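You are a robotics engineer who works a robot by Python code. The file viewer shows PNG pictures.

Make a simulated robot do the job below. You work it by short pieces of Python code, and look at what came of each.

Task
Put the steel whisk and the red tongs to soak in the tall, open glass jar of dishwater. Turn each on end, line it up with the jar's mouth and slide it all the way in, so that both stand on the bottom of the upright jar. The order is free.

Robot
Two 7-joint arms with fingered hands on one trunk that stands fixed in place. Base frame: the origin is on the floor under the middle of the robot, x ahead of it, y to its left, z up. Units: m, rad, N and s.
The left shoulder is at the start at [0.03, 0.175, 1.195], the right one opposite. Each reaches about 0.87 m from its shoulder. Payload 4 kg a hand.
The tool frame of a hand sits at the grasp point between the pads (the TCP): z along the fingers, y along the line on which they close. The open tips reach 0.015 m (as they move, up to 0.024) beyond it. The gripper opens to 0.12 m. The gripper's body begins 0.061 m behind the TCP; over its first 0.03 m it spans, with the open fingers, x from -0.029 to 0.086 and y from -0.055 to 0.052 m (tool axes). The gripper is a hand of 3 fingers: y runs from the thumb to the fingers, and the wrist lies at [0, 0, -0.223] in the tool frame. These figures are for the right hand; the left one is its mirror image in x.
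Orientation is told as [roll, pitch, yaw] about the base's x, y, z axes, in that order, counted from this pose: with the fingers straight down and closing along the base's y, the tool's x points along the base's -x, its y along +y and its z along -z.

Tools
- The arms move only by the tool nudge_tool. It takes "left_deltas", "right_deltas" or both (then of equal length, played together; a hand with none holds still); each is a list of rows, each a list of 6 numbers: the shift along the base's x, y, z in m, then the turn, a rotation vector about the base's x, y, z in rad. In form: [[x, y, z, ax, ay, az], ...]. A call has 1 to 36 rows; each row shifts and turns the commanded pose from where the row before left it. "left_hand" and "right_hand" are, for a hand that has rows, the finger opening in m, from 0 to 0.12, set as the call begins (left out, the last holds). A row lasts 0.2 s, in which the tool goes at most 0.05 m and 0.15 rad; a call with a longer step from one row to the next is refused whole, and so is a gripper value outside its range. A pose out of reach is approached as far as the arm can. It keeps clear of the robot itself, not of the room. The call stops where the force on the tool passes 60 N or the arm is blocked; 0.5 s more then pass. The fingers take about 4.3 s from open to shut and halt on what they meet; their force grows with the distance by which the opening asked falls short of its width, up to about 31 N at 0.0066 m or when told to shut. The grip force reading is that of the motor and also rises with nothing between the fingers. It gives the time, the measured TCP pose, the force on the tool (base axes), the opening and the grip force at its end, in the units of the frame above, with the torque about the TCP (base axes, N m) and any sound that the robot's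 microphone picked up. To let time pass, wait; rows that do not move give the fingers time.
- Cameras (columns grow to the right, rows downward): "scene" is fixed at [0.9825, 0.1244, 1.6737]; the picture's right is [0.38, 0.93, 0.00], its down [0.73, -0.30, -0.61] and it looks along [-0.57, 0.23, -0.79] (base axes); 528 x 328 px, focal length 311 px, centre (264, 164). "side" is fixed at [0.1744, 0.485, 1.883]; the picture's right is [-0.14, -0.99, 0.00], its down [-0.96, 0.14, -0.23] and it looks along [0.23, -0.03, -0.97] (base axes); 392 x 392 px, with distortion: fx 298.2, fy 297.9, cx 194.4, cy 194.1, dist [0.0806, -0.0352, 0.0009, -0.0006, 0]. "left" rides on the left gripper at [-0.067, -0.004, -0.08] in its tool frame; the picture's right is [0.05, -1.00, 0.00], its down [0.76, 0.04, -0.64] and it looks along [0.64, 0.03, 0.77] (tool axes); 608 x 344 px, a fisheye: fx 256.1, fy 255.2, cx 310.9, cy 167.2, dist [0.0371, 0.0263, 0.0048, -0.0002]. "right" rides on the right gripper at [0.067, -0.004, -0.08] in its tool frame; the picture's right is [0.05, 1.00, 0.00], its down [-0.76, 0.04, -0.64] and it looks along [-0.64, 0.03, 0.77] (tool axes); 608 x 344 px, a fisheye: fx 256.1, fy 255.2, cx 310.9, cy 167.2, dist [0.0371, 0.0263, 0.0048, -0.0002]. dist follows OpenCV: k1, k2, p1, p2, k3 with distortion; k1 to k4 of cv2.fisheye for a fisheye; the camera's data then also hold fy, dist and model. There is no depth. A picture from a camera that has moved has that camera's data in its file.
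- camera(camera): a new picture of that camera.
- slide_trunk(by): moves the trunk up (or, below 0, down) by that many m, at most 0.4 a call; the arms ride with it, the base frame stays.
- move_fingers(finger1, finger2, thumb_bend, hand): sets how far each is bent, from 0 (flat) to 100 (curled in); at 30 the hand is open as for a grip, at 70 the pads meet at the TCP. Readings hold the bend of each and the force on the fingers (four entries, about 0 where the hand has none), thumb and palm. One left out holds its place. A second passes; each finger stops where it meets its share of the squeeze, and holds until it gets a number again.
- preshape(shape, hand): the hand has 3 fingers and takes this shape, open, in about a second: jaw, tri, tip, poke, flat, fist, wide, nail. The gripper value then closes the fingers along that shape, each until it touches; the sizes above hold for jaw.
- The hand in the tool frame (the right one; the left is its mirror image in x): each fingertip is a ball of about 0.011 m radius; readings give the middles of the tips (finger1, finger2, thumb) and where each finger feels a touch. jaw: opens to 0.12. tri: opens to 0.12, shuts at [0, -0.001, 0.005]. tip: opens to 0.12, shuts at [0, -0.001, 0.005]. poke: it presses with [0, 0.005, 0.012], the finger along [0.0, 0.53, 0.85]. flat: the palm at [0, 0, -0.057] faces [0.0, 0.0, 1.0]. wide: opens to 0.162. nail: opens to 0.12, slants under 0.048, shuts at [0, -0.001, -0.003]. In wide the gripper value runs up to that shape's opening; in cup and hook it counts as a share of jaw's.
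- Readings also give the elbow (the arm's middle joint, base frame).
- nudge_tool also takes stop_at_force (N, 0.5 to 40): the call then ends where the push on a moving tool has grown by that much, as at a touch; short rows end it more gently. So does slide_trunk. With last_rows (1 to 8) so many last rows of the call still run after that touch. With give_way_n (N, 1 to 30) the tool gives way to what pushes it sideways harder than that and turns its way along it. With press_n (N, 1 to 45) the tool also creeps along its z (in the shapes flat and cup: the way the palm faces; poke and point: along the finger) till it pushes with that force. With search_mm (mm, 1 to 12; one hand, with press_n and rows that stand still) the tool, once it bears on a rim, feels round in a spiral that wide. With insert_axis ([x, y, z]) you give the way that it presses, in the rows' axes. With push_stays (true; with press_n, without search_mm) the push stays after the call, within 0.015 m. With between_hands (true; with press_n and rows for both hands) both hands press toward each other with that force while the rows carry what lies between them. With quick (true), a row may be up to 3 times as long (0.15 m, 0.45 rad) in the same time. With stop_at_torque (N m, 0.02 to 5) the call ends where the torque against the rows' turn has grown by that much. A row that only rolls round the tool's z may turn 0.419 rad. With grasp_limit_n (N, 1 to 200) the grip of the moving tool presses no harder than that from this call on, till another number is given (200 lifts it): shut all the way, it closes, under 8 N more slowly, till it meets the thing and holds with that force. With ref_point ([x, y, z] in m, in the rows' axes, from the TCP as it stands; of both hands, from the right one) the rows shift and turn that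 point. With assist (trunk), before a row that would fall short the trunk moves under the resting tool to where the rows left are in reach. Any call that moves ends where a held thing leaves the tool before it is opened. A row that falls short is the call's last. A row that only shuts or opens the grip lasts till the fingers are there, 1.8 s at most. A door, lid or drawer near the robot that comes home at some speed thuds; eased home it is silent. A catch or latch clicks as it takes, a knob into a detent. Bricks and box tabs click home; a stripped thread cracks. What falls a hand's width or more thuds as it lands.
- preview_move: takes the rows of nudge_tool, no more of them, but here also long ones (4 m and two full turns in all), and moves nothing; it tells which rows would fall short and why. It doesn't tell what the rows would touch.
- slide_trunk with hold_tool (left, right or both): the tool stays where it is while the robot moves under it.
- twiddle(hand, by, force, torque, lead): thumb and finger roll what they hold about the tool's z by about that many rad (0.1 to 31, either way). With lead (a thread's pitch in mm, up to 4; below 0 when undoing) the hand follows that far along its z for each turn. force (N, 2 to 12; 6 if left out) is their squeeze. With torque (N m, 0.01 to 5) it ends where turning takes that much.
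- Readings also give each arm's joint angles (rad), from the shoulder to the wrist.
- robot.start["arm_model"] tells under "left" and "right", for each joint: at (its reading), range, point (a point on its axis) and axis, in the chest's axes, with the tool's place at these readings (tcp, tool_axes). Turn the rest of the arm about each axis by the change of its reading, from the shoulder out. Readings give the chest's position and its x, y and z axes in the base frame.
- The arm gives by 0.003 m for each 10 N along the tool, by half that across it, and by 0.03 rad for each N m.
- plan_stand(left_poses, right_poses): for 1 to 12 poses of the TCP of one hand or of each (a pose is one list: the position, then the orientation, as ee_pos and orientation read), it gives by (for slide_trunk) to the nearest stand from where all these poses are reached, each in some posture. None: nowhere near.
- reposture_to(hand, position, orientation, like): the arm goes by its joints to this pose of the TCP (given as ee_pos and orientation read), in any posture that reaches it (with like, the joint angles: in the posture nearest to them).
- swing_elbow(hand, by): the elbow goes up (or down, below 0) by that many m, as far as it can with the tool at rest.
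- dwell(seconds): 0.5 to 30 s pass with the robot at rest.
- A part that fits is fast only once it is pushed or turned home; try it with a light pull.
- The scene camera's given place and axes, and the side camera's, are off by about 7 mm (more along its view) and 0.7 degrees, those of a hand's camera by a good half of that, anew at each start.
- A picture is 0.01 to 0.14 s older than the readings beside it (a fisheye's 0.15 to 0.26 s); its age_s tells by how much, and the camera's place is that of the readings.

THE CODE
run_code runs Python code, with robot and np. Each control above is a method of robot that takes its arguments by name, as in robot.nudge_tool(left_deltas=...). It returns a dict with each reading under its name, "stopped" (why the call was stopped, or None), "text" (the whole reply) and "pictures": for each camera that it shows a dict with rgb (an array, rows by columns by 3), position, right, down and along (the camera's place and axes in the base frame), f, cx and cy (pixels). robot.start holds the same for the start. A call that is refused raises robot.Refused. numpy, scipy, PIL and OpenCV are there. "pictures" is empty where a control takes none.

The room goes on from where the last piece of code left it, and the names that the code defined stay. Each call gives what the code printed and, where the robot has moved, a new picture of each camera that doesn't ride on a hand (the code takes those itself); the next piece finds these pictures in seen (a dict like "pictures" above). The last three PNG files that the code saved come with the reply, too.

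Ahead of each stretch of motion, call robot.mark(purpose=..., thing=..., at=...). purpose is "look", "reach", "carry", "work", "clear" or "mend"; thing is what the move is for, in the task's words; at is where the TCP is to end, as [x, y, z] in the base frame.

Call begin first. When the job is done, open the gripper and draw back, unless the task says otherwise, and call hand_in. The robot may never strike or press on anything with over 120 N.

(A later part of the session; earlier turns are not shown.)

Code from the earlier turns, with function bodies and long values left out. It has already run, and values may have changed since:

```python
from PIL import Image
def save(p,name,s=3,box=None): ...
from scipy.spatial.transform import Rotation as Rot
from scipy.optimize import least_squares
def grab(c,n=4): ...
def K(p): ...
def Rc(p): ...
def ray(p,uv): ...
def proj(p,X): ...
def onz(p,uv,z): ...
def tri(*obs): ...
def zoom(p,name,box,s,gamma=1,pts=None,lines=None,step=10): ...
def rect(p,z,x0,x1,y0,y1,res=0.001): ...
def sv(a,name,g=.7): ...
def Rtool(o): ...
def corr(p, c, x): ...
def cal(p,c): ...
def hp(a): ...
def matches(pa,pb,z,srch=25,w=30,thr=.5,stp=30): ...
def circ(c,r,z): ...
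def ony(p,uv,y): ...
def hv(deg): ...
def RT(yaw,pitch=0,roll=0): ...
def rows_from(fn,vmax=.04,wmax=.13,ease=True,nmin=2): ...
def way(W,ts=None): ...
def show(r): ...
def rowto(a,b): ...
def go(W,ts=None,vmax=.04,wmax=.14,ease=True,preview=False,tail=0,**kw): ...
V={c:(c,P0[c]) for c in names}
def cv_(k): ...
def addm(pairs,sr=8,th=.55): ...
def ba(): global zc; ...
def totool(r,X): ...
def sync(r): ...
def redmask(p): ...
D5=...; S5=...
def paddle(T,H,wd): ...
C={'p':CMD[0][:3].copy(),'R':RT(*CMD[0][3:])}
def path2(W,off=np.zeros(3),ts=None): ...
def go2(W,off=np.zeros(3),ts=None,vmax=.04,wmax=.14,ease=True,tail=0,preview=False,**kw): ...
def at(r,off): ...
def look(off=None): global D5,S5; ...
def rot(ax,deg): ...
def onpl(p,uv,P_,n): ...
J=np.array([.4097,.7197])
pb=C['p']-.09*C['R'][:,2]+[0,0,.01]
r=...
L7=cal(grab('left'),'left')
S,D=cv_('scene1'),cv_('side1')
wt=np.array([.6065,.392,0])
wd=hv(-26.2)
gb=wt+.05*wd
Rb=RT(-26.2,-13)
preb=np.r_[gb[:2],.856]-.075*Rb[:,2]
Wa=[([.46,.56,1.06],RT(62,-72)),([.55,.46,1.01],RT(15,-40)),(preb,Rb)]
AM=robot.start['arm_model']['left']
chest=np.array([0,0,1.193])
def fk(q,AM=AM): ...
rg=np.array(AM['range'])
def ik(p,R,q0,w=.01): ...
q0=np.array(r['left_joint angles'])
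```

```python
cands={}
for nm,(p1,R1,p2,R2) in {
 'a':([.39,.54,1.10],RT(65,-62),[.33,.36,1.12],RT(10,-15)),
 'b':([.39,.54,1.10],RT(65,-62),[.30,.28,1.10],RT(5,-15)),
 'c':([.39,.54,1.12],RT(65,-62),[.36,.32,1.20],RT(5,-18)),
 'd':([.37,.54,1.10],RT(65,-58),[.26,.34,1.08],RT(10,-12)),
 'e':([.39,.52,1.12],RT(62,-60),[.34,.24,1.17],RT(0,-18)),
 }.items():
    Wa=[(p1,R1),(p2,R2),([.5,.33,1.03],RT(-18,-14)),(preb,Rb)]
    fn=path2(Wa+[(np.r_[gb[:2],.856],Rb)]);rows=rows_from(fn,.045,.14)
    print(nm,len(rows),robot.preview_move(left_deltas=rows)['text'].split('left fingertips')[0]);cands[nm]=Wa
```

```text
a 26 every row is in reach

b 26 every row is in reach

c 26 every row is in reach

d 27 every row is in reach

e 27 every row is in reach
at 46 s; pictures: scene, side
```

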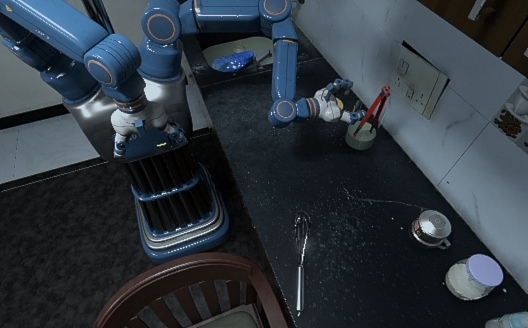

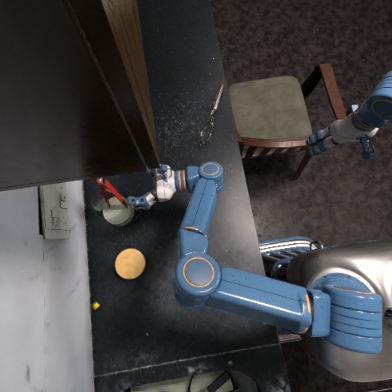

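```python
Wa=cands['a']
rows=rows_from(path2(Wa),.045,.14)
t=robot.preview_move(left_deltas=rows+[list(map(float,np.r_[.025*Rb[:,2],0,0,0]))]*3)['text'];print(t)
if t.startswith('every'):
    robot.mark(purpose='reach',thing='steel whisk',at=[float(gb[0]),float(gb[1]),.856])
    r=go2(Wa,vmax=.045,left_hand=.085);show(r)
    V['l8']=('left',grab('left'));L8=cv_('l8')
    zoom(L8,'a.png',(0,0,608,344),2.6,.7,step=20,pts=proj(L8,[wt+s*wd+[0,0,.853-.04*s] for s in (0,.025,.05,.1,.16,.273)]))
```

```text
every row is in reach
left fingertips at the last pose, as now bent (base frame): [[0.687, 0.409, 0.852], [0.661, 0.422, 0.845], [0.628, 0.325, 0.851]]
stopped None
time 51.9
left_ee_pos [0.635, 0.3797, 0.9274]
left_orientation [-0.001, -0.23, -0.462]
left_ft_force [-0.1, 0.1, 0.1]
left_moment [0.02, 0.0, -0.03]
left_finger_gap 0.0845
left_finger_force 0.0
left_bend [42.0, 42.0, 42.0]
left_finger forces [0.0, 0.0, 0.0, 0.1, 0.0, 0.1]
left_fingertips [[-0.0149, 0.0532, 0.0052], [0.0152, 0.0532, 0.0051], [0.0, -0.0536, 0.0032]]
left_joint angles [0.068, 1.211, -0.838, 0.916, 0.763, 0.97, 0.361]
left_elbow [0.3458, 0.2528, 1.2627]
chest position [-0.0001, 0.0006, 1.1926]
["left joints allow a turn about the tool's z of: [3.84, -2.793]"] {"left joints allow a turn about the tool's z of": [3.84, -2.793]}
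at 52 s; pictures: scene, side, a.png
```

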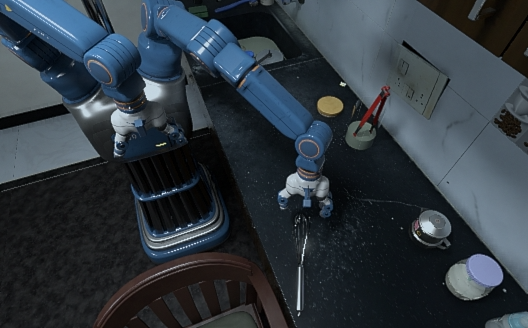

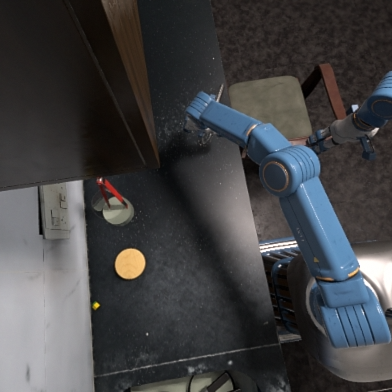

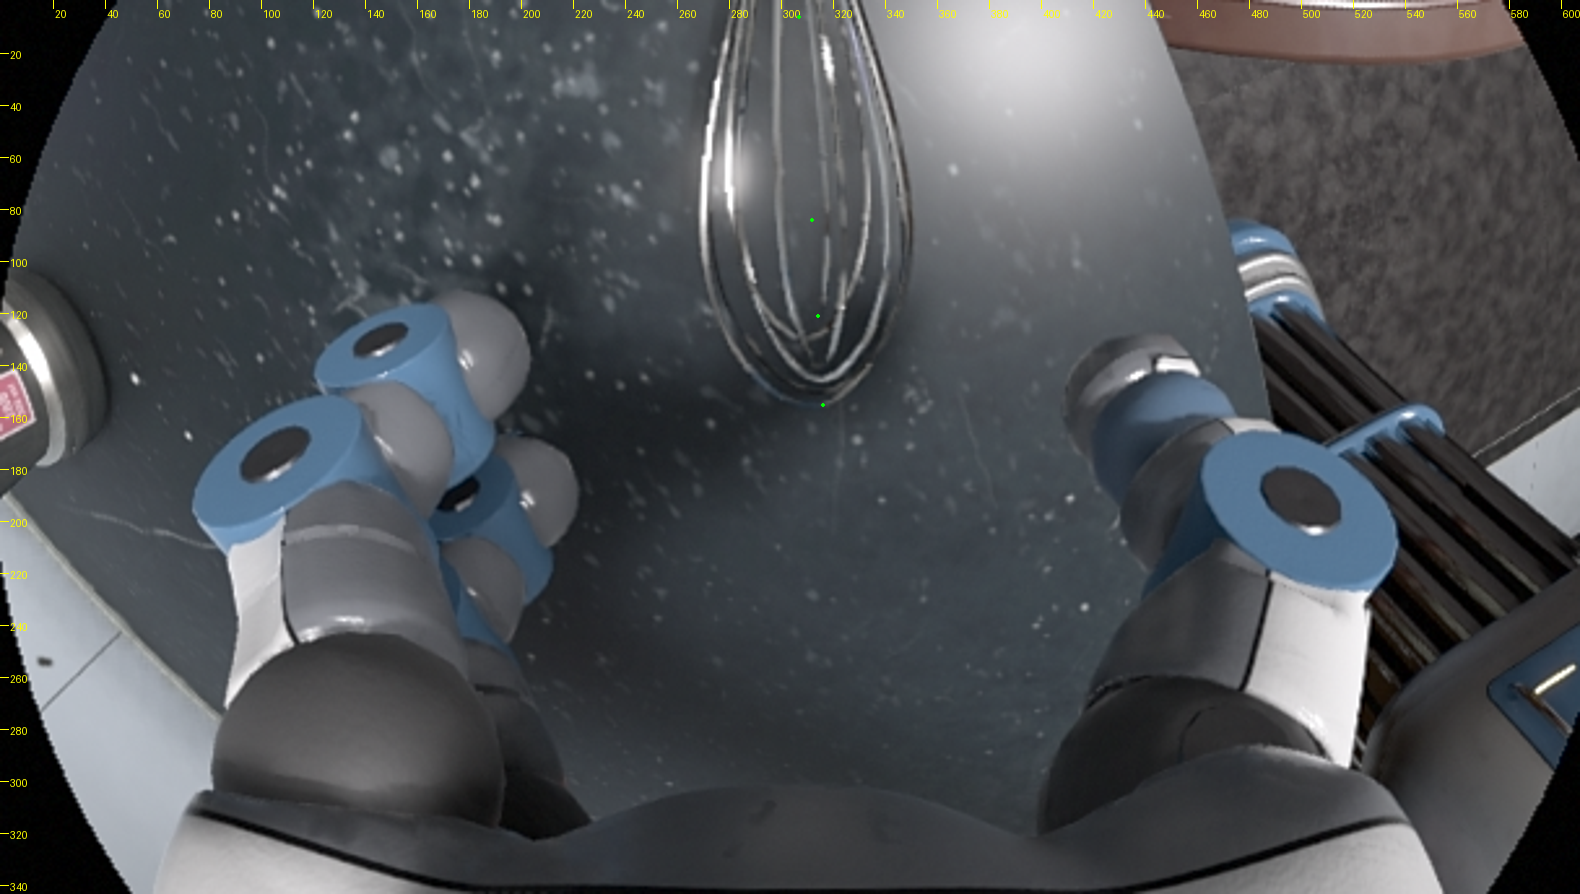

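```python
A=onz(L8,(268,88),.849);B=onz(L8,(350.5,86),.849);print(A,B,np.linalg.norm(A-B))
gb=(A+B)/2
r=go2([(np.r_[gb[:2]+[.0005,-.001],.852],Rb)],vmax=.02,left_hand=.075);print(r['left_ee_pos'],r['left_ft_force'],r['left_finger forces'])
L9=cal(grab('left',2),'left');zoom(L9,'a.png',(0,0,608,344),2,.7,step=20)
if max(r['left_finger forces'])<1:
    r=robot.nudge_tool(left_deltas=[[0]*6],left_hand=0,grasp_limit_n=9);show(r)
    L9=cal(grab('left',2),'left');zoom(L9,'b.png',(0,0,608,344),2,.7,step=20)
```

```text
[0.6635 0.3964 0.849 ] [0.6377 0.3484 0.849 ] 0.054442281572266875
[0.6492, 0.3726, 0.8497] [-0.5, 0.9, -0.7] [0.0, 0.0, 0.1, 0.0, 0.1, 0.0]
stopped None
time 55.6
left_ee_pos [0.6494, 0.3726, 0.8501]
left_orientation [-0.004, -0.229, -0.461]
left_ft_force [0.7, 0.5, 0.2]
left_moment [-0.01, -0.04, -0.01]
left_finger_gap 0.0473
left_finger_force 8.5
left_bend [53.0, 57.0, 54.0]
left_finger forces [3.9, 3.7, 0.0, 0.1, 7.1, 0.1]
left_fingertips [[-0.0141, 0.0366, 0.0032], [0.0153, 0.0313, 0.005], [-0.0001, -0.0352, 0.0033]]
left_joint angles [0.18, 1.41, -0.799, 0.679, 0.768, 0.944, 0.433]
left_elbow [0.3539, 0.262, 1.1912]
chest position [0.0, 0.0008, 1.1926]
["left joints allow a turn about the tool's z of: [3.665, -2.618]"] {'left_mean force': [0.11, -0.16, -0.04], 'left_touch': [[-0.0132, 0.0282, 0.0054], [0.0132, 0.023, 0.002], [-0.0016, -0.0261, 0.0009]], 'right_mean force': [0.03, -0.08, 0.0], "left joints allow a turn about the tool's z of": [3.665, -2.618]}
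at 56 s; pictures: scene, side, a.png, b.png
```

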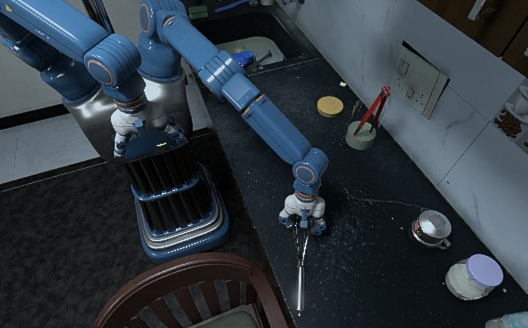

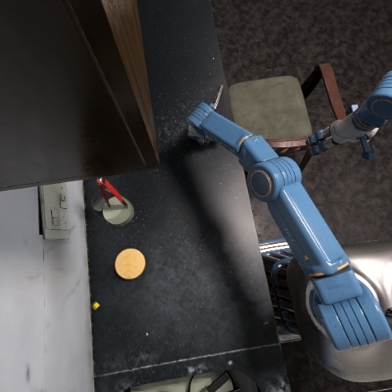

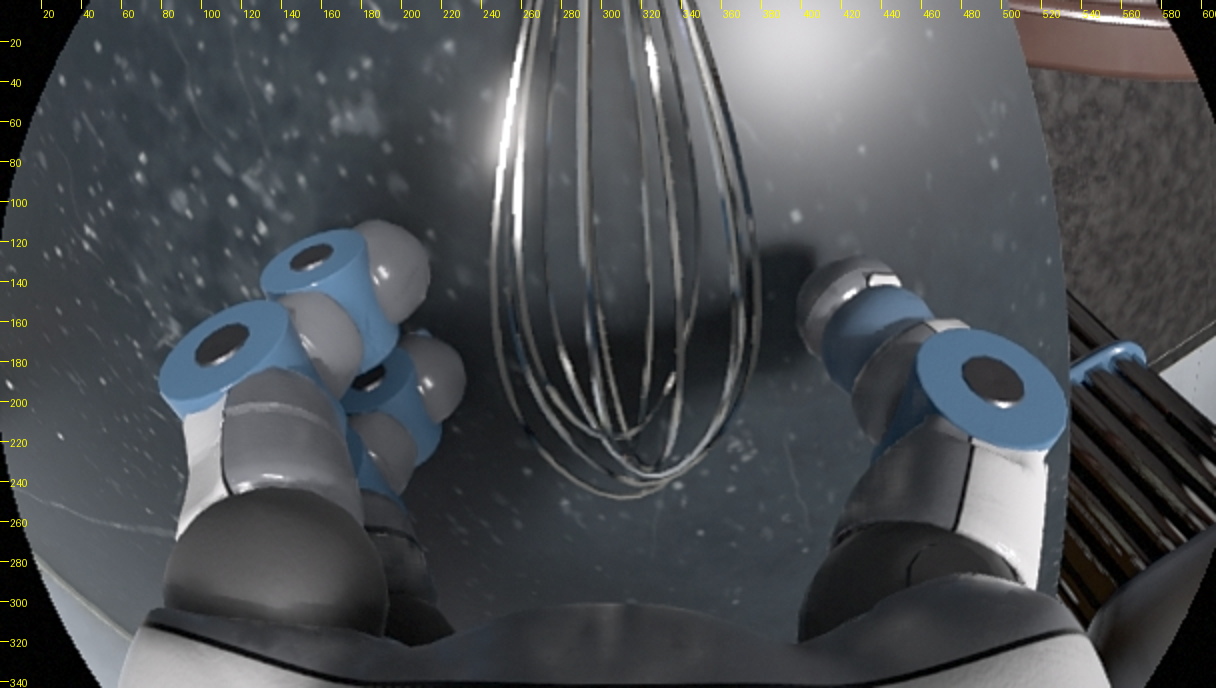

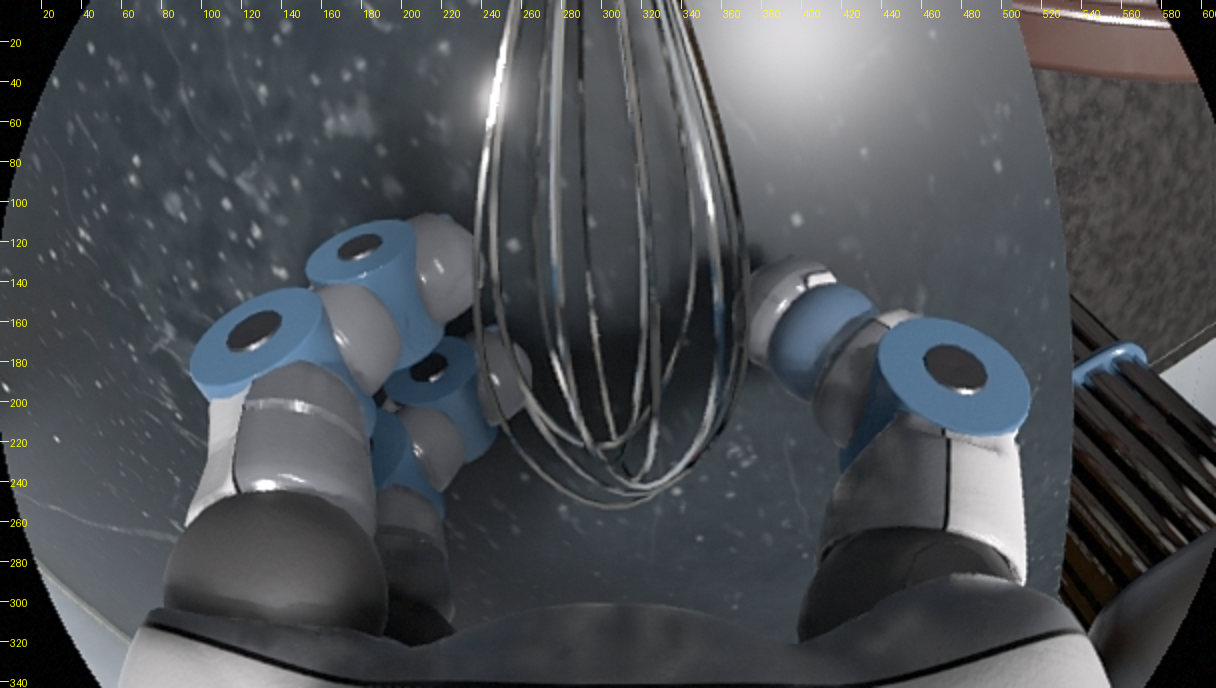

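```python
robot.mark(purpose='carry',thing='steel whisk',at=[.39,.455,.851])
Wd=[([.52,.42,.858],Rb),([.39,.455,.851],Rb)]
if go2(Wd,vmax=.025,preview=True):
    r=go2(Wd,vmax=.025);show(r)
    robot.mark(purpose='clear',thing='steel whisk',at=[.39,.455,.851])
    r=robot.nudge_tool(left_deltas=[[0]*6],left_hand=.075)
    L9=cal(grab('left',2),'left');zoom(L9,'b.png',(0,0,608,344),2,.7,step=20)
    S9=cal(grab('scene',6),'scene');D9=cal(grab('side',6),'side');R9=cal(grab('right',4),'right')
    ims=[zoom(S9,None,(260,130,330,230),8,.7),zoom(D9,None,(175,125,245,225),8,.7),zoom(R9,None,(450,30,520,130),8,.7)]
    Image.fromarray(np.hstack([np.array(i) for i in ims])).save('a.png')
```

```text
13 every row is in reach
left fingertips at the last pose, as now bent (base frame): [[0.42, 0.482, 0.849], [0.391, 0.491, 0.841], [0.375, 0.425, 0.846]]
stopped None
time 58.7
left_ee_pos [0.3903, 0.4563, 0.8504]
left_orientation [0.001, -0.232, -0.46]
left_ft_force [-0.3, -0.1, -0.3]
left_moment [-0.02, -0.01, -0.02]
left_finger_gap 0.0462
left_finger_force 9.1
left_bend [54.0, 57.0, 54.0]
left_finger forces [4.6, 3.3, 0.1, 0.1, 7.1, 0.0]
left_fingertips [[-0.0164, 0.0347, 0.005], [0.0153, 0.0313, 0.005], [-0.0001, -0.0352, 0.0033]]
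left_joint angles [0.389, 0.838, -0.571, 1.798, 1.007, 0.445, -0.55]
left_elbow [0.2688, 0.3583, 1.3427]
chest position [-0.0001, 0.0007, 1.1921]
["left joints allow a turn about the tool's z of: [4.189, -3.665]"] {'left_touch': [[-0.0143, 0.0273, 0.0058], [0.0134, 0.0229, 0.002], [-0.002, -0.0262, 0.0012]], "left joints allow a turn about the tool's z of": [4.189, -3.665]}
at 60 s; pictures: scene, side, b.png, a.png
```

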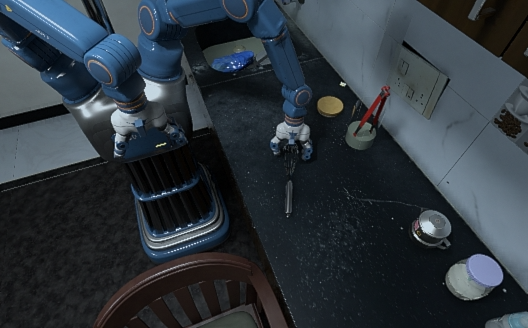

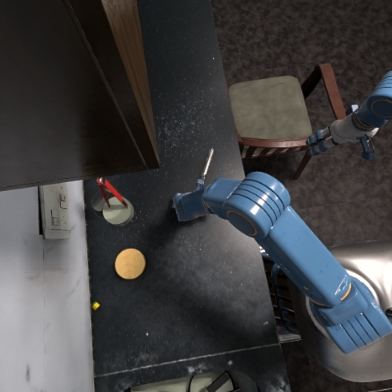

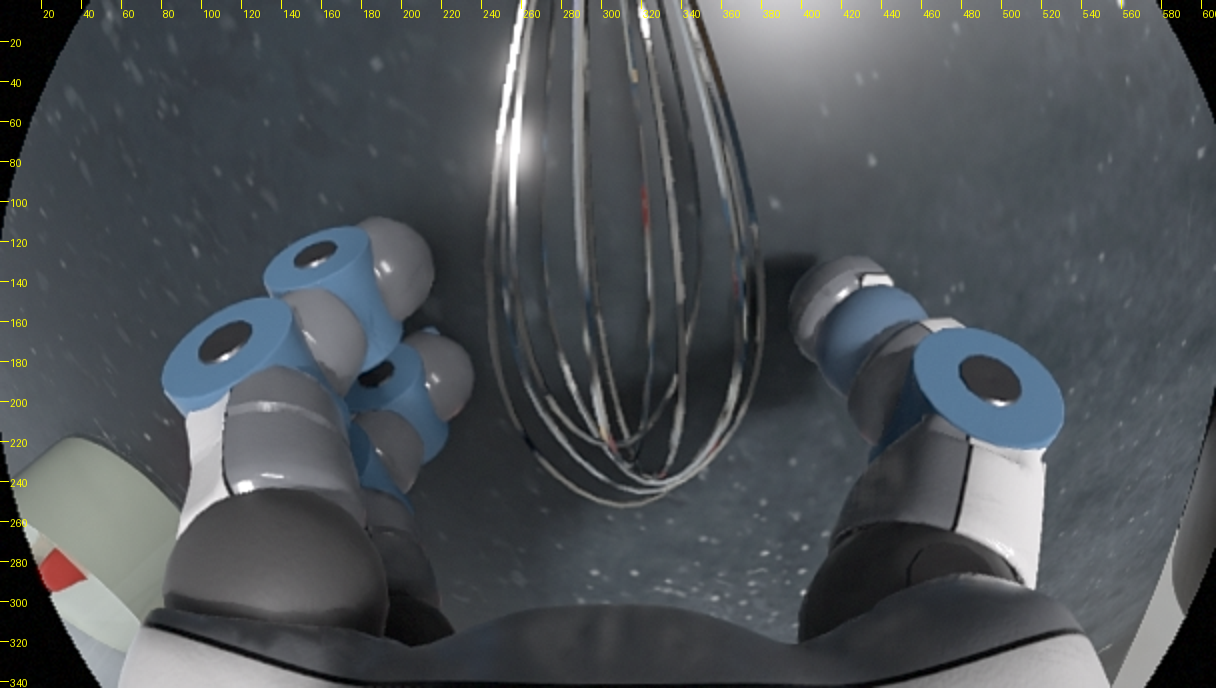

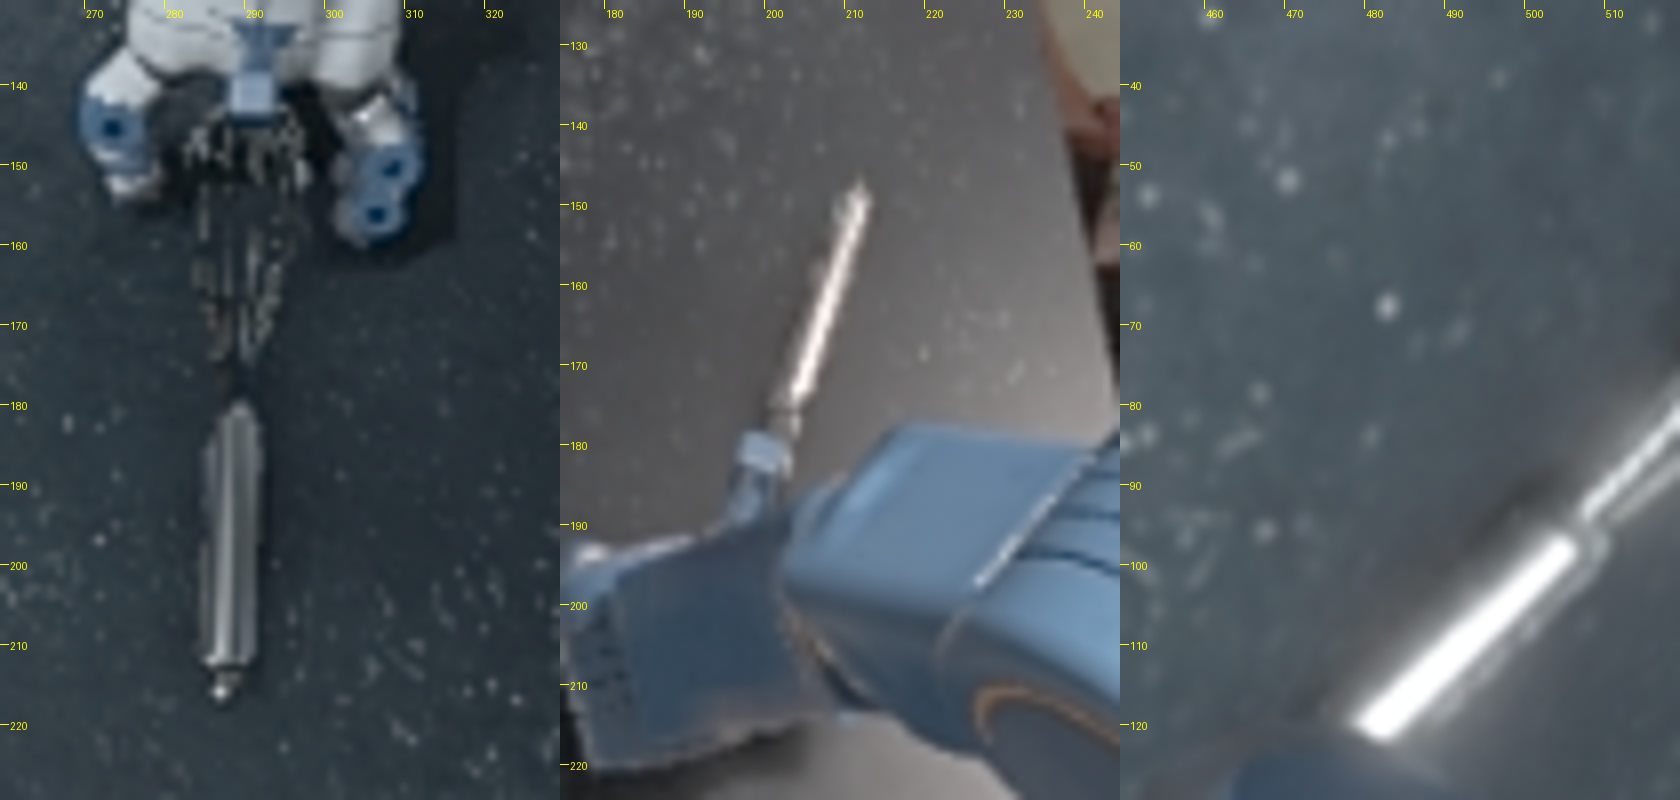

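```python
h0=onz(S9,(288.8,181),.841);h1=onz(S9,(287.8,212.5),.8345);print(h0,h1,tri((S9,(288.8,181)),(R9,(507,97)),(D9,(203.4,175))))
u=(h1-h0);yaw=np.degrees(np.arctan2(u[1],u[0]));gh=h1-.045*hv(yaw);print(yaw,gh)
Rh=RT(yaw,3)
Wh=[([.47,.417,.858],RT(yaw,-5)),(np.r_[gh[:2]+[.0005,-.0015],.8435],Rh)]
robot.mark(purpose='reach',thing='steel whisk',at=[float(gh[0]),float(gh[1]),.84])
if go2(Wh,vmax=.025,preview=True):
    r=go2(Wh,vmax=.025,left_hand=.065);show(r)
    V['l10']=('left',grab('left'));L9=cv_('l10')
    zoom(L9,'b.png',(0,0,608,344),2.4,.7,step=20,pts=proj(L9,[at(r,np.array([x,0,.004])) for x in np.arange(-.04,.24,.02)]))
```

```text
[0.4908 0.4054 0.841 ] [0.5905 0.3575 0.8345] (array([0.4953, 0.4026, 0.8471]), [0.001, 0.0016, 0.0008])
-25.665541857484808 [0.55   0.377  0.8345]
9 every row is in reach
left fingertips at the last pose, as now bent (base frame): [[0.585, 0.414, 0.836], [0.557, 0.427, 0.837], [0.529, 0.333, 0.838]]
stopped None
time 62.2
left_ee_pos [0.5507, 0.3779, 0.8424]
left_orientation [-0.005, 0.05, -0.45]
left_ft_force [-0.1, -0.6, 0.4]
left_moment [0.0, 0.03, 0.0]
left_finger_gap 0.0641
left_finger_force 0.1
left_bend [49.0, 48.0, 48.0]
left_finger forces [0.1, 0.0, 0.0, 0.0, 0.0, 0.0]
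left_fingertips [[-0.0158, 0.043, 0.0056], [0.0153, 0.0425, 0.0056], [-0.0006, -0.0441, 0.0026]]
left_joint angles [-0.017, 1.342, -0.955, 1.11, 0.723, 0.916, 0.393]
left_elbow [0.3585, 0.2144, 1.2374]
chest position [0.0, 0.0007, 1.1921]
["left joints allow a turn about the tool's z of: [4.189, -2.793]"] {"left joints allow a turn about the tool's z of": [4.189, -2.793]}
at 62 s; pictures: scene, side, b.png
```

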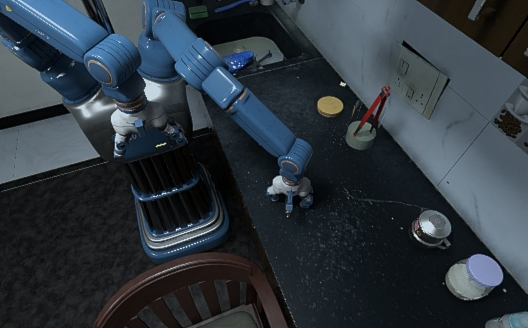

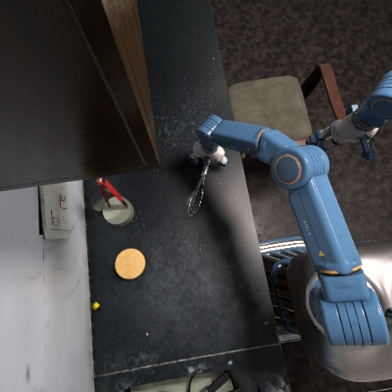

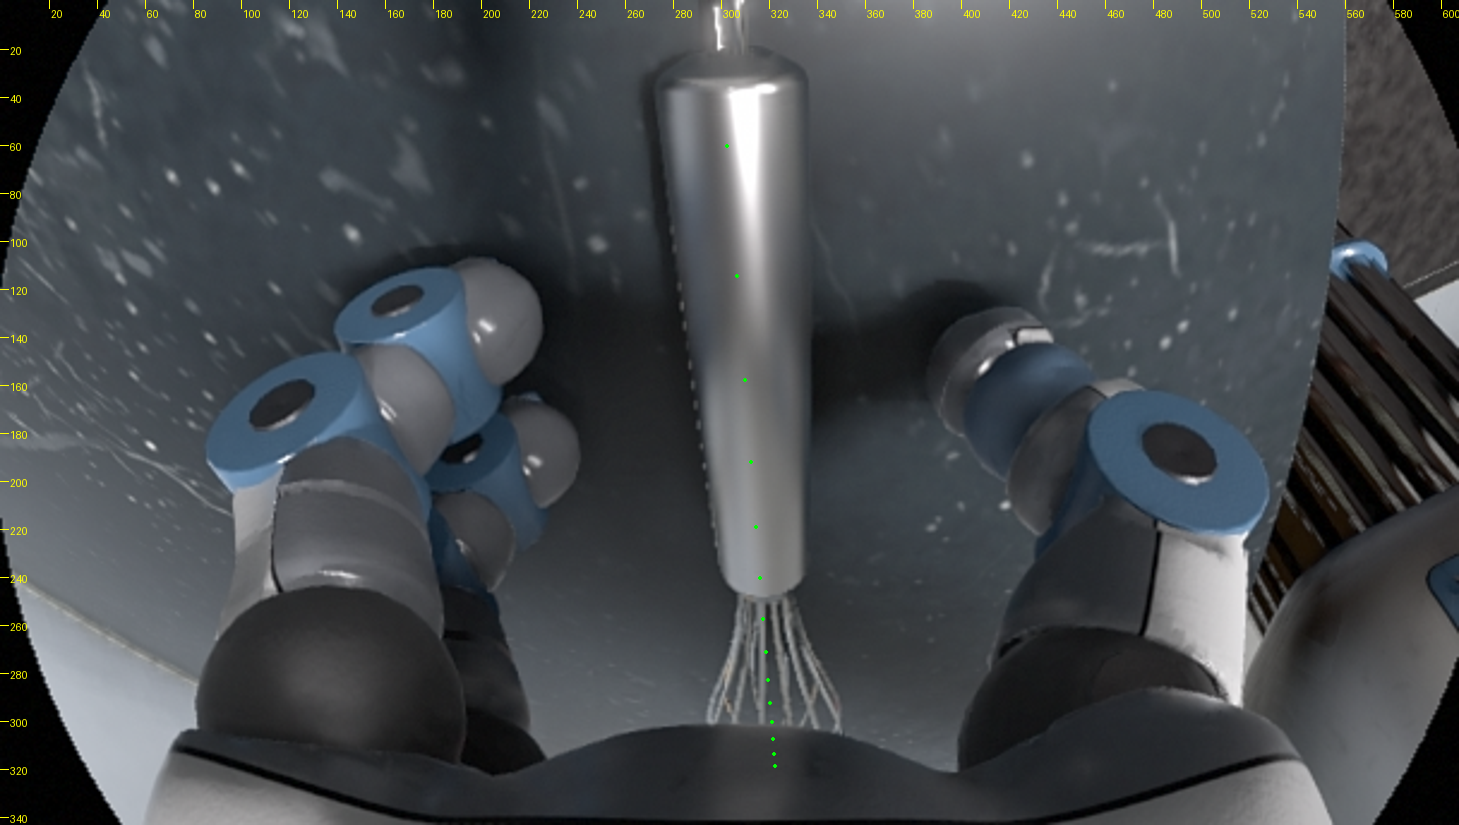

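```python
r=go2([(C['p']+[-.0005,-.001,-.002],Rh)],left_hand=0,grasp_limit_n=15,tail=10);show(r)
L9=cal(grab('left',2),'left');zoom(L9,'a.png',(0,0,608,344),2,.7,step=20,pts=proj(L9,[at(r,np.array([x,0,.004])) for x in np.arange(-.04,.24,.02)]))
ff=r['left_finger forces']
if min(ff[0],ff[1])>2 and r['left_finger_gap']>.012:
    robot.mark(purpose='carry',thing='steel whisk',at=[.395,.72,1.25])
    r=go2([(C['p']+[-.003,.002,.025],Rh),(C['p']+[-.03,.02,.09],RT(yaw+3,-4))],ts=[0,.4,1],vmax=.022);show(r)
    L10=cal(grab('left',2),'left');zoom(L10,'b.png',(0,0,608,344),2,.7,step=20,pts=proj(L10,[at(r,np.array([x,0,.004])) for x in np.arange(-.04,.24,.02)]))
    S9=cal(grab('scene',6),'scene');D9=cal(grab('side',6),'side')
    ax=[at(r,np.array([x,0,.004])) for x in (.06,.18,.23)]
    ims=[zoom(S9,None,(255,110,335,210),8,.7,pts=proj(S9,ax)),zoom(D9,None,(160,145,240,245),8,.7,pts=proj(D9,ax))]
    Image.fromarray(np.hstack([np.array(i) for i in ims])).save('c.png')
```

```text
stopped None
time 64.7
left_ee_pos [0.5512, 0.3768, 0.8388]
left_orientation [-0.005, 0.05, -0.451]
left_ft_force [0.5, 0.5, 0.2]
left_moment [-0.02, 0.0, -0.02]
left_finger_gap 0.0168
left_finger_force 15.6
left_bend [65.0, 65.0, 64.0]
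left_finger forces [6.2, 6.0, 0.0, 0.0, 12.4, 0.1]
left_fingertips [[-0.0155, 0.018, 0.0046], [0.0155, 0.0181, 0.0048], [0.0, -0.0203, 0.0029]]
left_joint angles [-0.021, 1.342, -0.951, 1.124, 0.724, 0.906, 0.387]
left_elbow [0.3585, 0.2148, 1.2366]
chest position [0.0, 0.0007, 1.1921]
["left joints allow a turn about the tool's z of: [4.189, -2.793]"] {'left_mean force': [0.17, -0.11, 0.11], 'left_touch': [[-0.0158, 0.0099, 0.0057], [0.015, 0.01, 0.0052], [-0.0004, -0.0095, 0.0035]], 'right_mean force': [0.06, -0.15, 0.0], "left joints allow a turn about the tool's z of": [4.189, -2.793]}
stopped None
time 66.4
left_ee_pos [0.5208, 0.3944, 0.9301]
left_orientation [-0.006, -0.071, -0.403]
left_ft_force [0.5, 0.5, -1.5]
left_moment [-0.02, -0.03, -0.02]
left_finger_gap 0.0162
left_finger_force 15.2
left_bend [66.0, 65.0, 64.0]
left_finger forces [6.9, 6.2, 0.1, 0.0, 13.1, 0.0]
left_fingertips [[-0.0155, 0.018, 0.0046], [0.0155, 0.0181, 0.0048], [0.0, -0.0203, 0.0029]]
left_joint angles [-0.11, 1.047, -0.972, 1.442, 0.757, 0.84, 0.225]
left_elbow [0.3283, 0.222, 1.3345]
chest position [0.0005, -0.0006, 1.1918]
["left joints allow a turn about the tool's z of: [4.363, -2.967]"] {'left_touch': [[-0.0159, 0.0105, 0.0048], [0.0138, 0.0106, 0.0065], [0.0, -0.011, 0.0031]], "left joints allow a turn about the tool's z of": [4.363, -2.967]}
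at 66 s; pictures: scene, side, a.png, b.png, c.png
```

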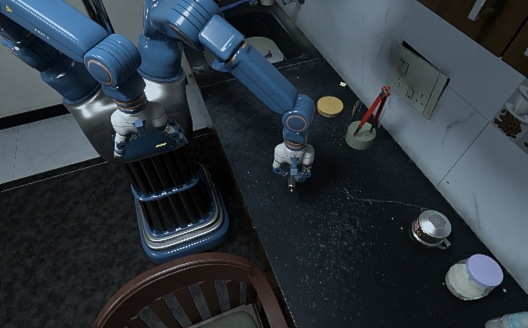

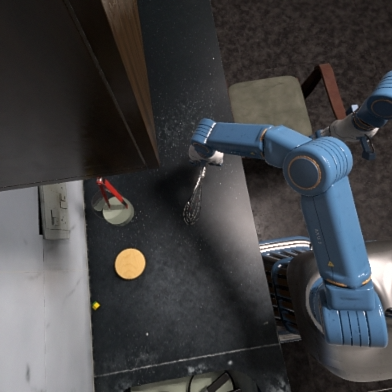

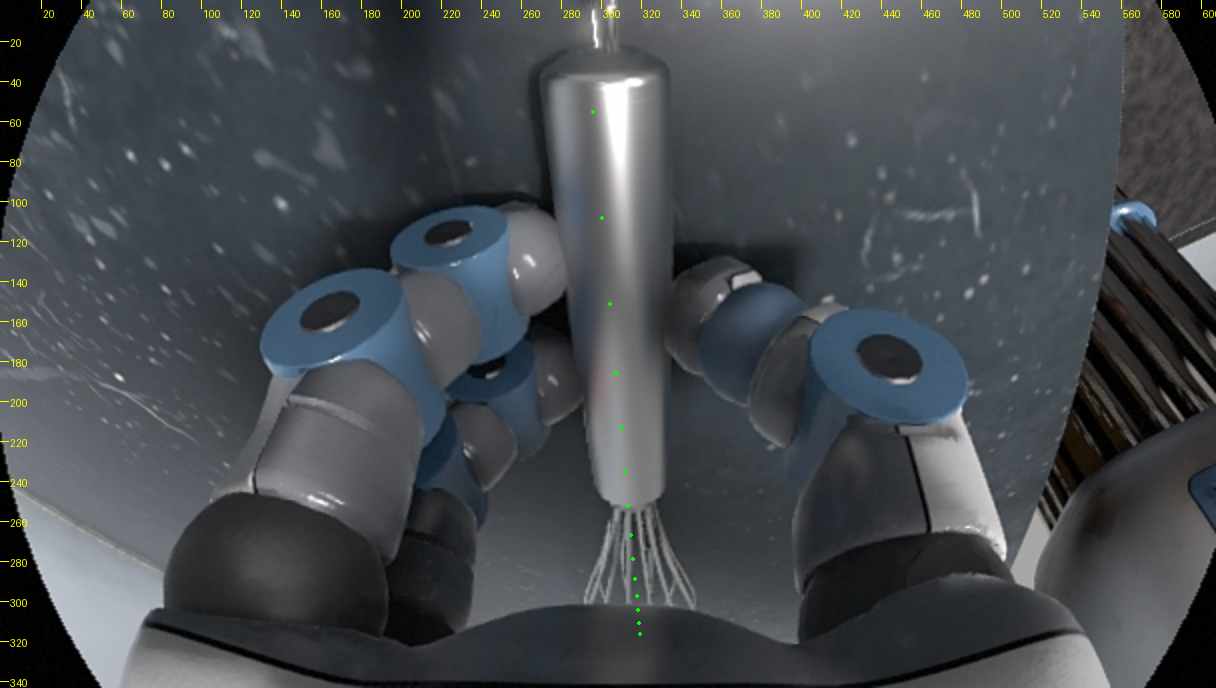

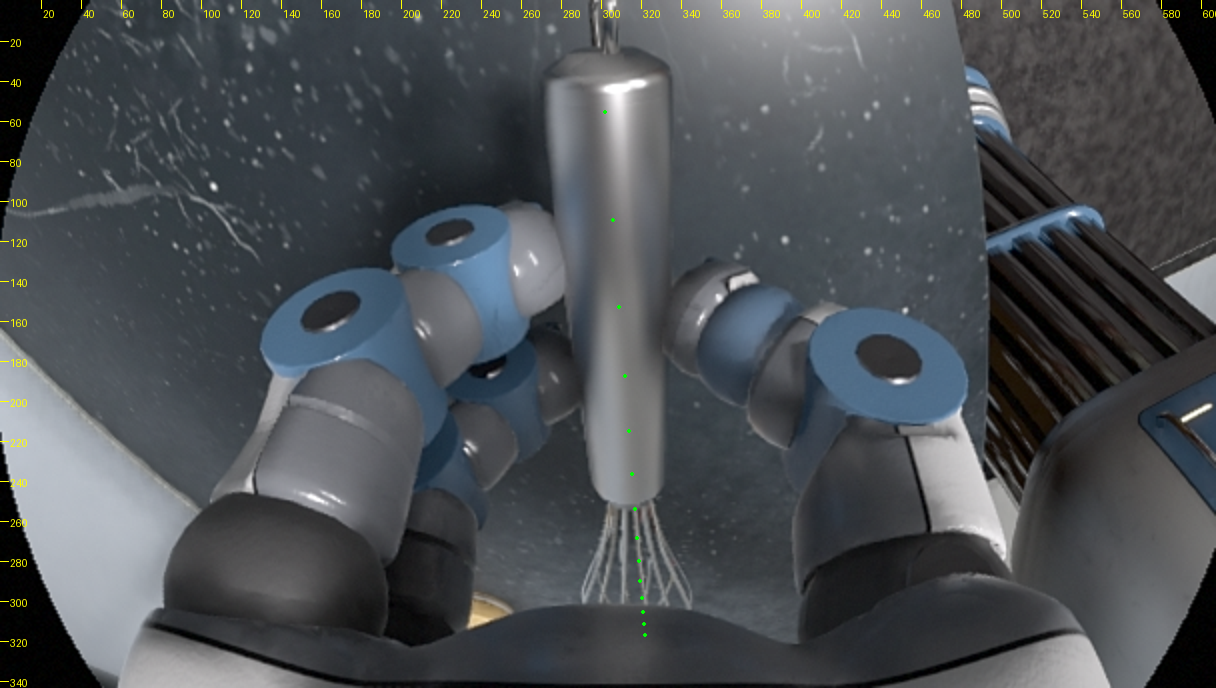

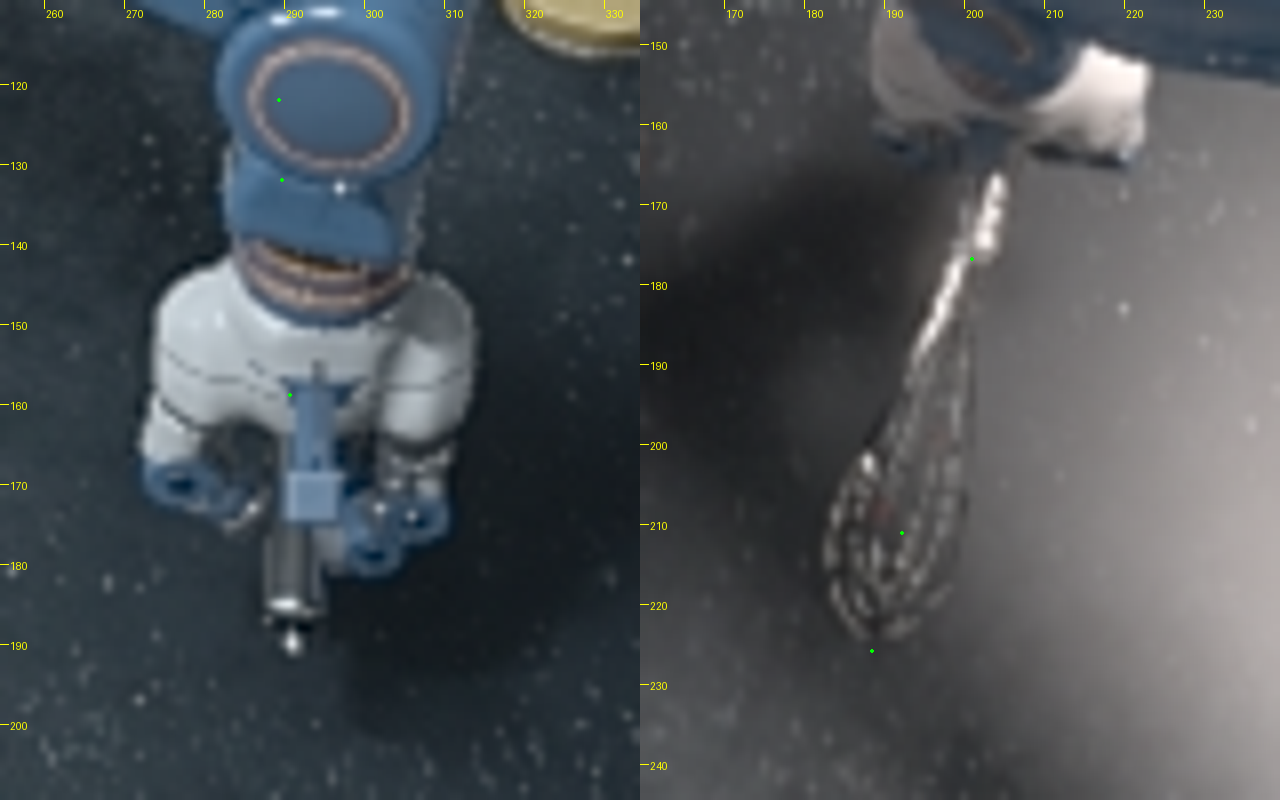

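```python
a=tri((S5,(354,135.5)),(D5,(126.5,207)),(L7,(324,254)));b=tri((S5,(370,131.5)),(D5,(109.3,206.5)));h=tri((S5,(385.5,91)),(L7,(327,35)));print(a,b,h)
woff=np.array([.226,.002,.003]);print(at(r,woff))
Rw=RT(22,-90);ld=hv(-12)
E=np.r_[J,0]-.012*ld
Ww=[([.315,.54,.925],RT(-2,-42)),([.335,.625,.995],RT(16,-78)),([E[0]-.004,E[1]-.002,1.015],Rw)]
f=path2(Ww,woff)
for u in np.linspace(0,1,11): p,R=f(u);print(p+R@woff,p,p-.223*R[:,2])
if go2(Ww,woff,vmax=.035,wmax=.12,preview=True):
    robot.mark(purpose='carry',thing='steel whisk',at=[.395,.72,1.24])
    r=go2(Ww,woff,vmax=.035,wmax=.12);show(r);look(woff)
    L11=cal(grab('left'),'left');zoom(L11,'b.png',(200,150,440,330),5,.7,pts=proj(L11,circ(J,.0465,.986)))
```

```text
(array([0.416 , 0.6859, 0.8657]), [0.0019, 0.0009, 0.0027]) (array([0.4249, 0.7434, 0.8741]), [0.0009, 0.0009]) (array([0.4541, 0.7108, 1.0841]), [0.0023, 0.0023])
[0.3144 0.4845 0.9111]
[0.3129 0.4831 0.9127] [0.52   0.3945 0.9315] [0.5056 0.4005 1.154 ]
[0.3131 0.4974 0.9141] [0.5209 0.436  0.9784] [0.4625 0.4524 1.193 ]
[0.3137 0.5143 0.9177] [0.5101 0.4791 1.0238] [0.4096 0.4968 1.2221]
[0.3146 0.5333 0.923 ] [0.4895 0.5198 1.0656] [0.3514 0.5296 1.2404]
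[0.3166 0.5547 0.934 ] [0.4602 0.5564 1.1085] [0.2901 0.5494 1.2524]
[0.3217 0.5798 0.9587] [0.4238 0.5903 1.1601] [0.2286 0.5605 1.2639]
[0.3292 0.6068 0.9844] [0.3909 0.6188 1.2015] [0.1837 0.568  1.2663]
[0.3384 0.634  0.9981] [0.3744 0.6431 1.221 ] [0.1643 0.5796 1.2606]
[0.3525 0.6618 1.0065] [0.3693 0.6667 1.2319] [0.1594 0.5943 1.2521]
[0.3716 0.6905 1.0126] [0.3744 0.6911 1.2387] [0.1661 0.6118 1.2444]
[0.394  0.7202 1.015 ] [0.3919 0.7172 1.241 ] [0.1852 0.6337 1.241 ]
17 every row is in reach
left fingertips at the last pose, as now bent (base frame): [[0.39, 0.737, 1.255], [0.39, 0.738, 1.224], [0.402, 0.701, 1.239]]
stopped None
time 70.3
left_ee_pos [0.3938, 0.7208, 1.2386]
left_orientation [1.912, -1.565, -1.528]
left_ft_force [0.2, -0.1, -0.9]
left_moment [0.0, 0.03, 0.03]
left_finger_gap 0.0158
left_finger_force 14.9
left_bend [65.0, 66.0, 64.0]
left_finger forces [6.4, 6.0, 0.1, 0.0, 12.9, 0.0]
left_fingertips [[-0.0155, 0.0186, 0.0055], [0.0145, 0.0172, 0.0043], [0.0, -0.0203, 0.0029]]
left_joint angles [0.684, 0.447, -0.712, 1.639, 2.199, 1.206, -0.819]
left_elbow [0.1445, 0.3931, 1.418]
chest position [0.0001, -0.0006, 1.1923]
["left joints allow a turn about the tool's z of: [2.793, -3.84]"] {'left_touch': [[-0.0152, 0.0091, 0.0051], [0.015, 0.0098, 0.0055], [0.0001, -0.0107, 0.0039]], "left joints allow a turn about the tool's z of": [2.793, -3.84]}
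at 70 s; pictures: scene, side, a.png, b.png
```

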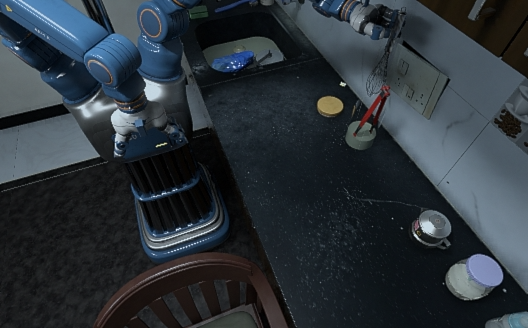

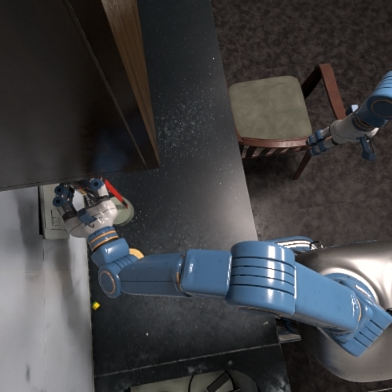

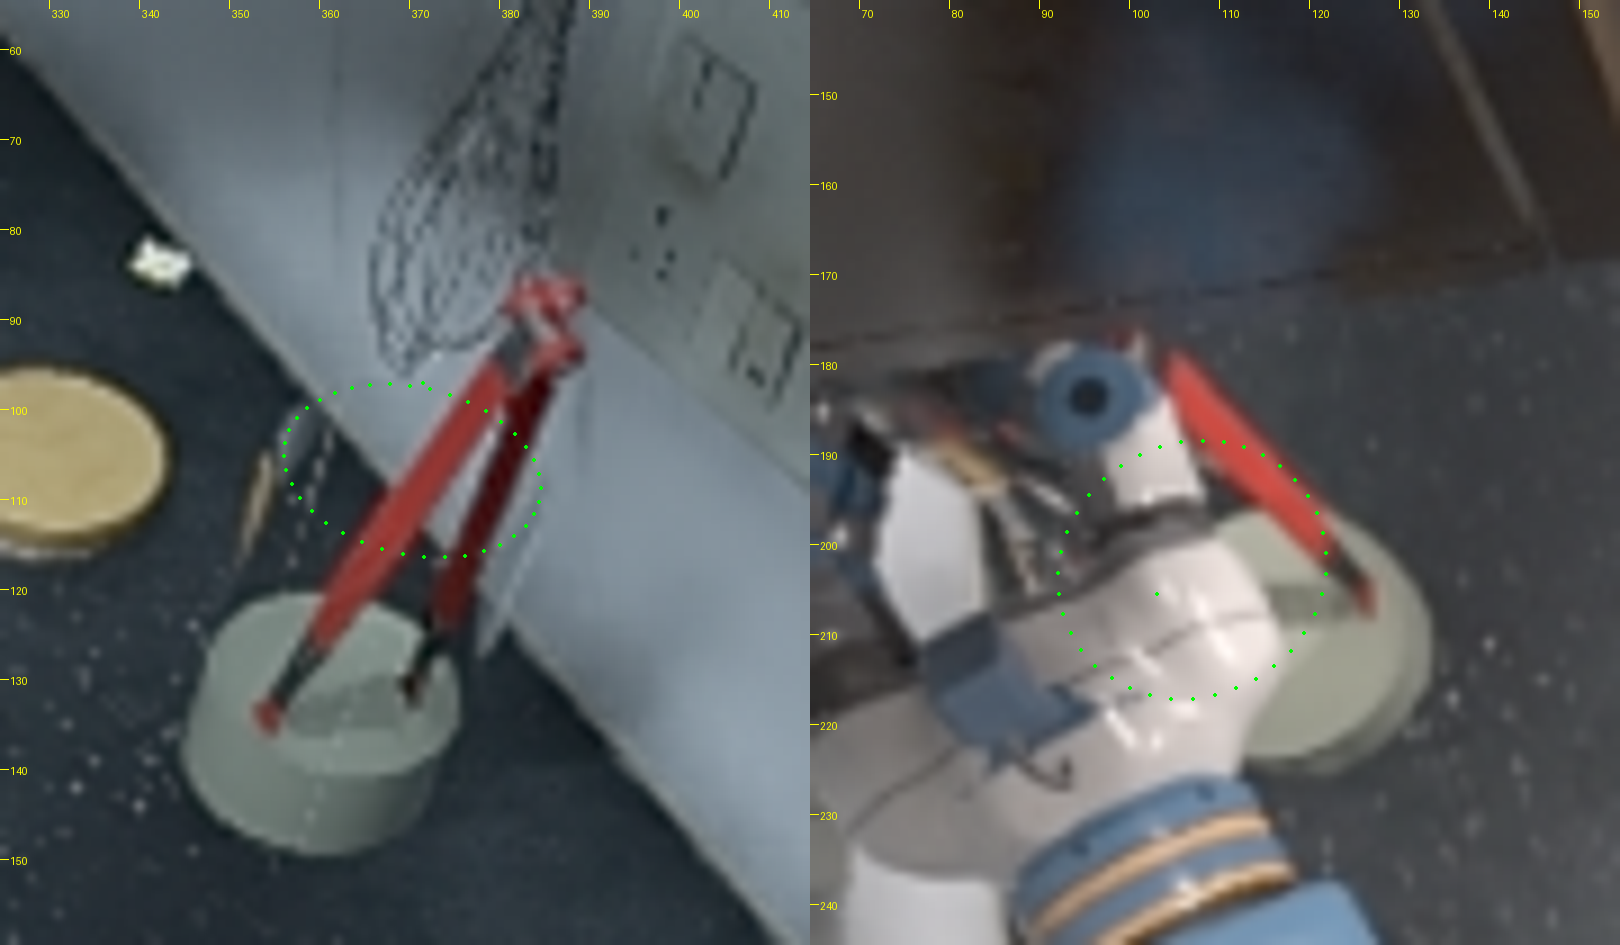

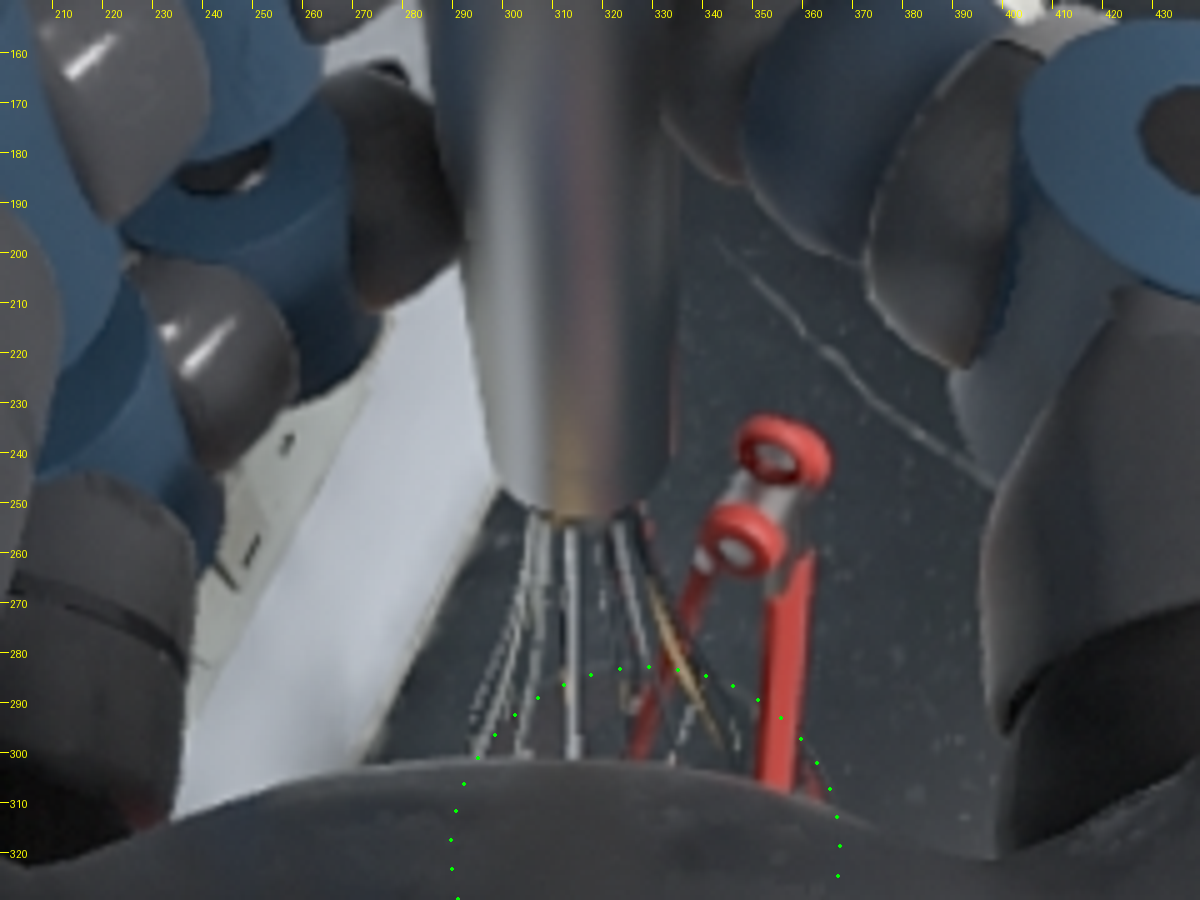

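```python
def wmodel(r,off):
    pts=[];t=np.linspace(0,2*np.pi,20,endpoint=False)
    g0=np.array([0,0,.004])
    for s_,rad in [(0,0),(.018,.019),(.048,.027),(.09,.0215),(.165,.009)]:
        c=off+(g0-off)*s_/off[0];pts+=[at(r,c+[0,rad*np.cos(a),rad*np.sin(a)]) for a in t]
    return np.array(pts)
Wm=wmodel(r,woff);R11=cal(grab('right'),'right')
ims=[zoom(S5,None,(350,30,410,110),12,.7,pts=proj(S5,Wm)),zoom(L11,None,(280,240,370,320),12,.7,pts=proj(L11,Wm))]
Image.fromarray(np.hstack([np.array(i) for i in ims])).save('a.png')
for z in (1.055,1.06,1.065): X=onz(S5,(375,83.5),z);print(X,totool(r,X))
```

```text
[0.3835 0.7323 1.055 ] [ 0.1837  0.0135 -0.0056]
[0.3883 0.7274 1.06  ] [ 0.1786  0.0072 -0.003 ]
[0.3931 0.7225 1.065 ] [ 0.1736  0.0009 -0.0003]
at 70 s; pictures: a.png
```

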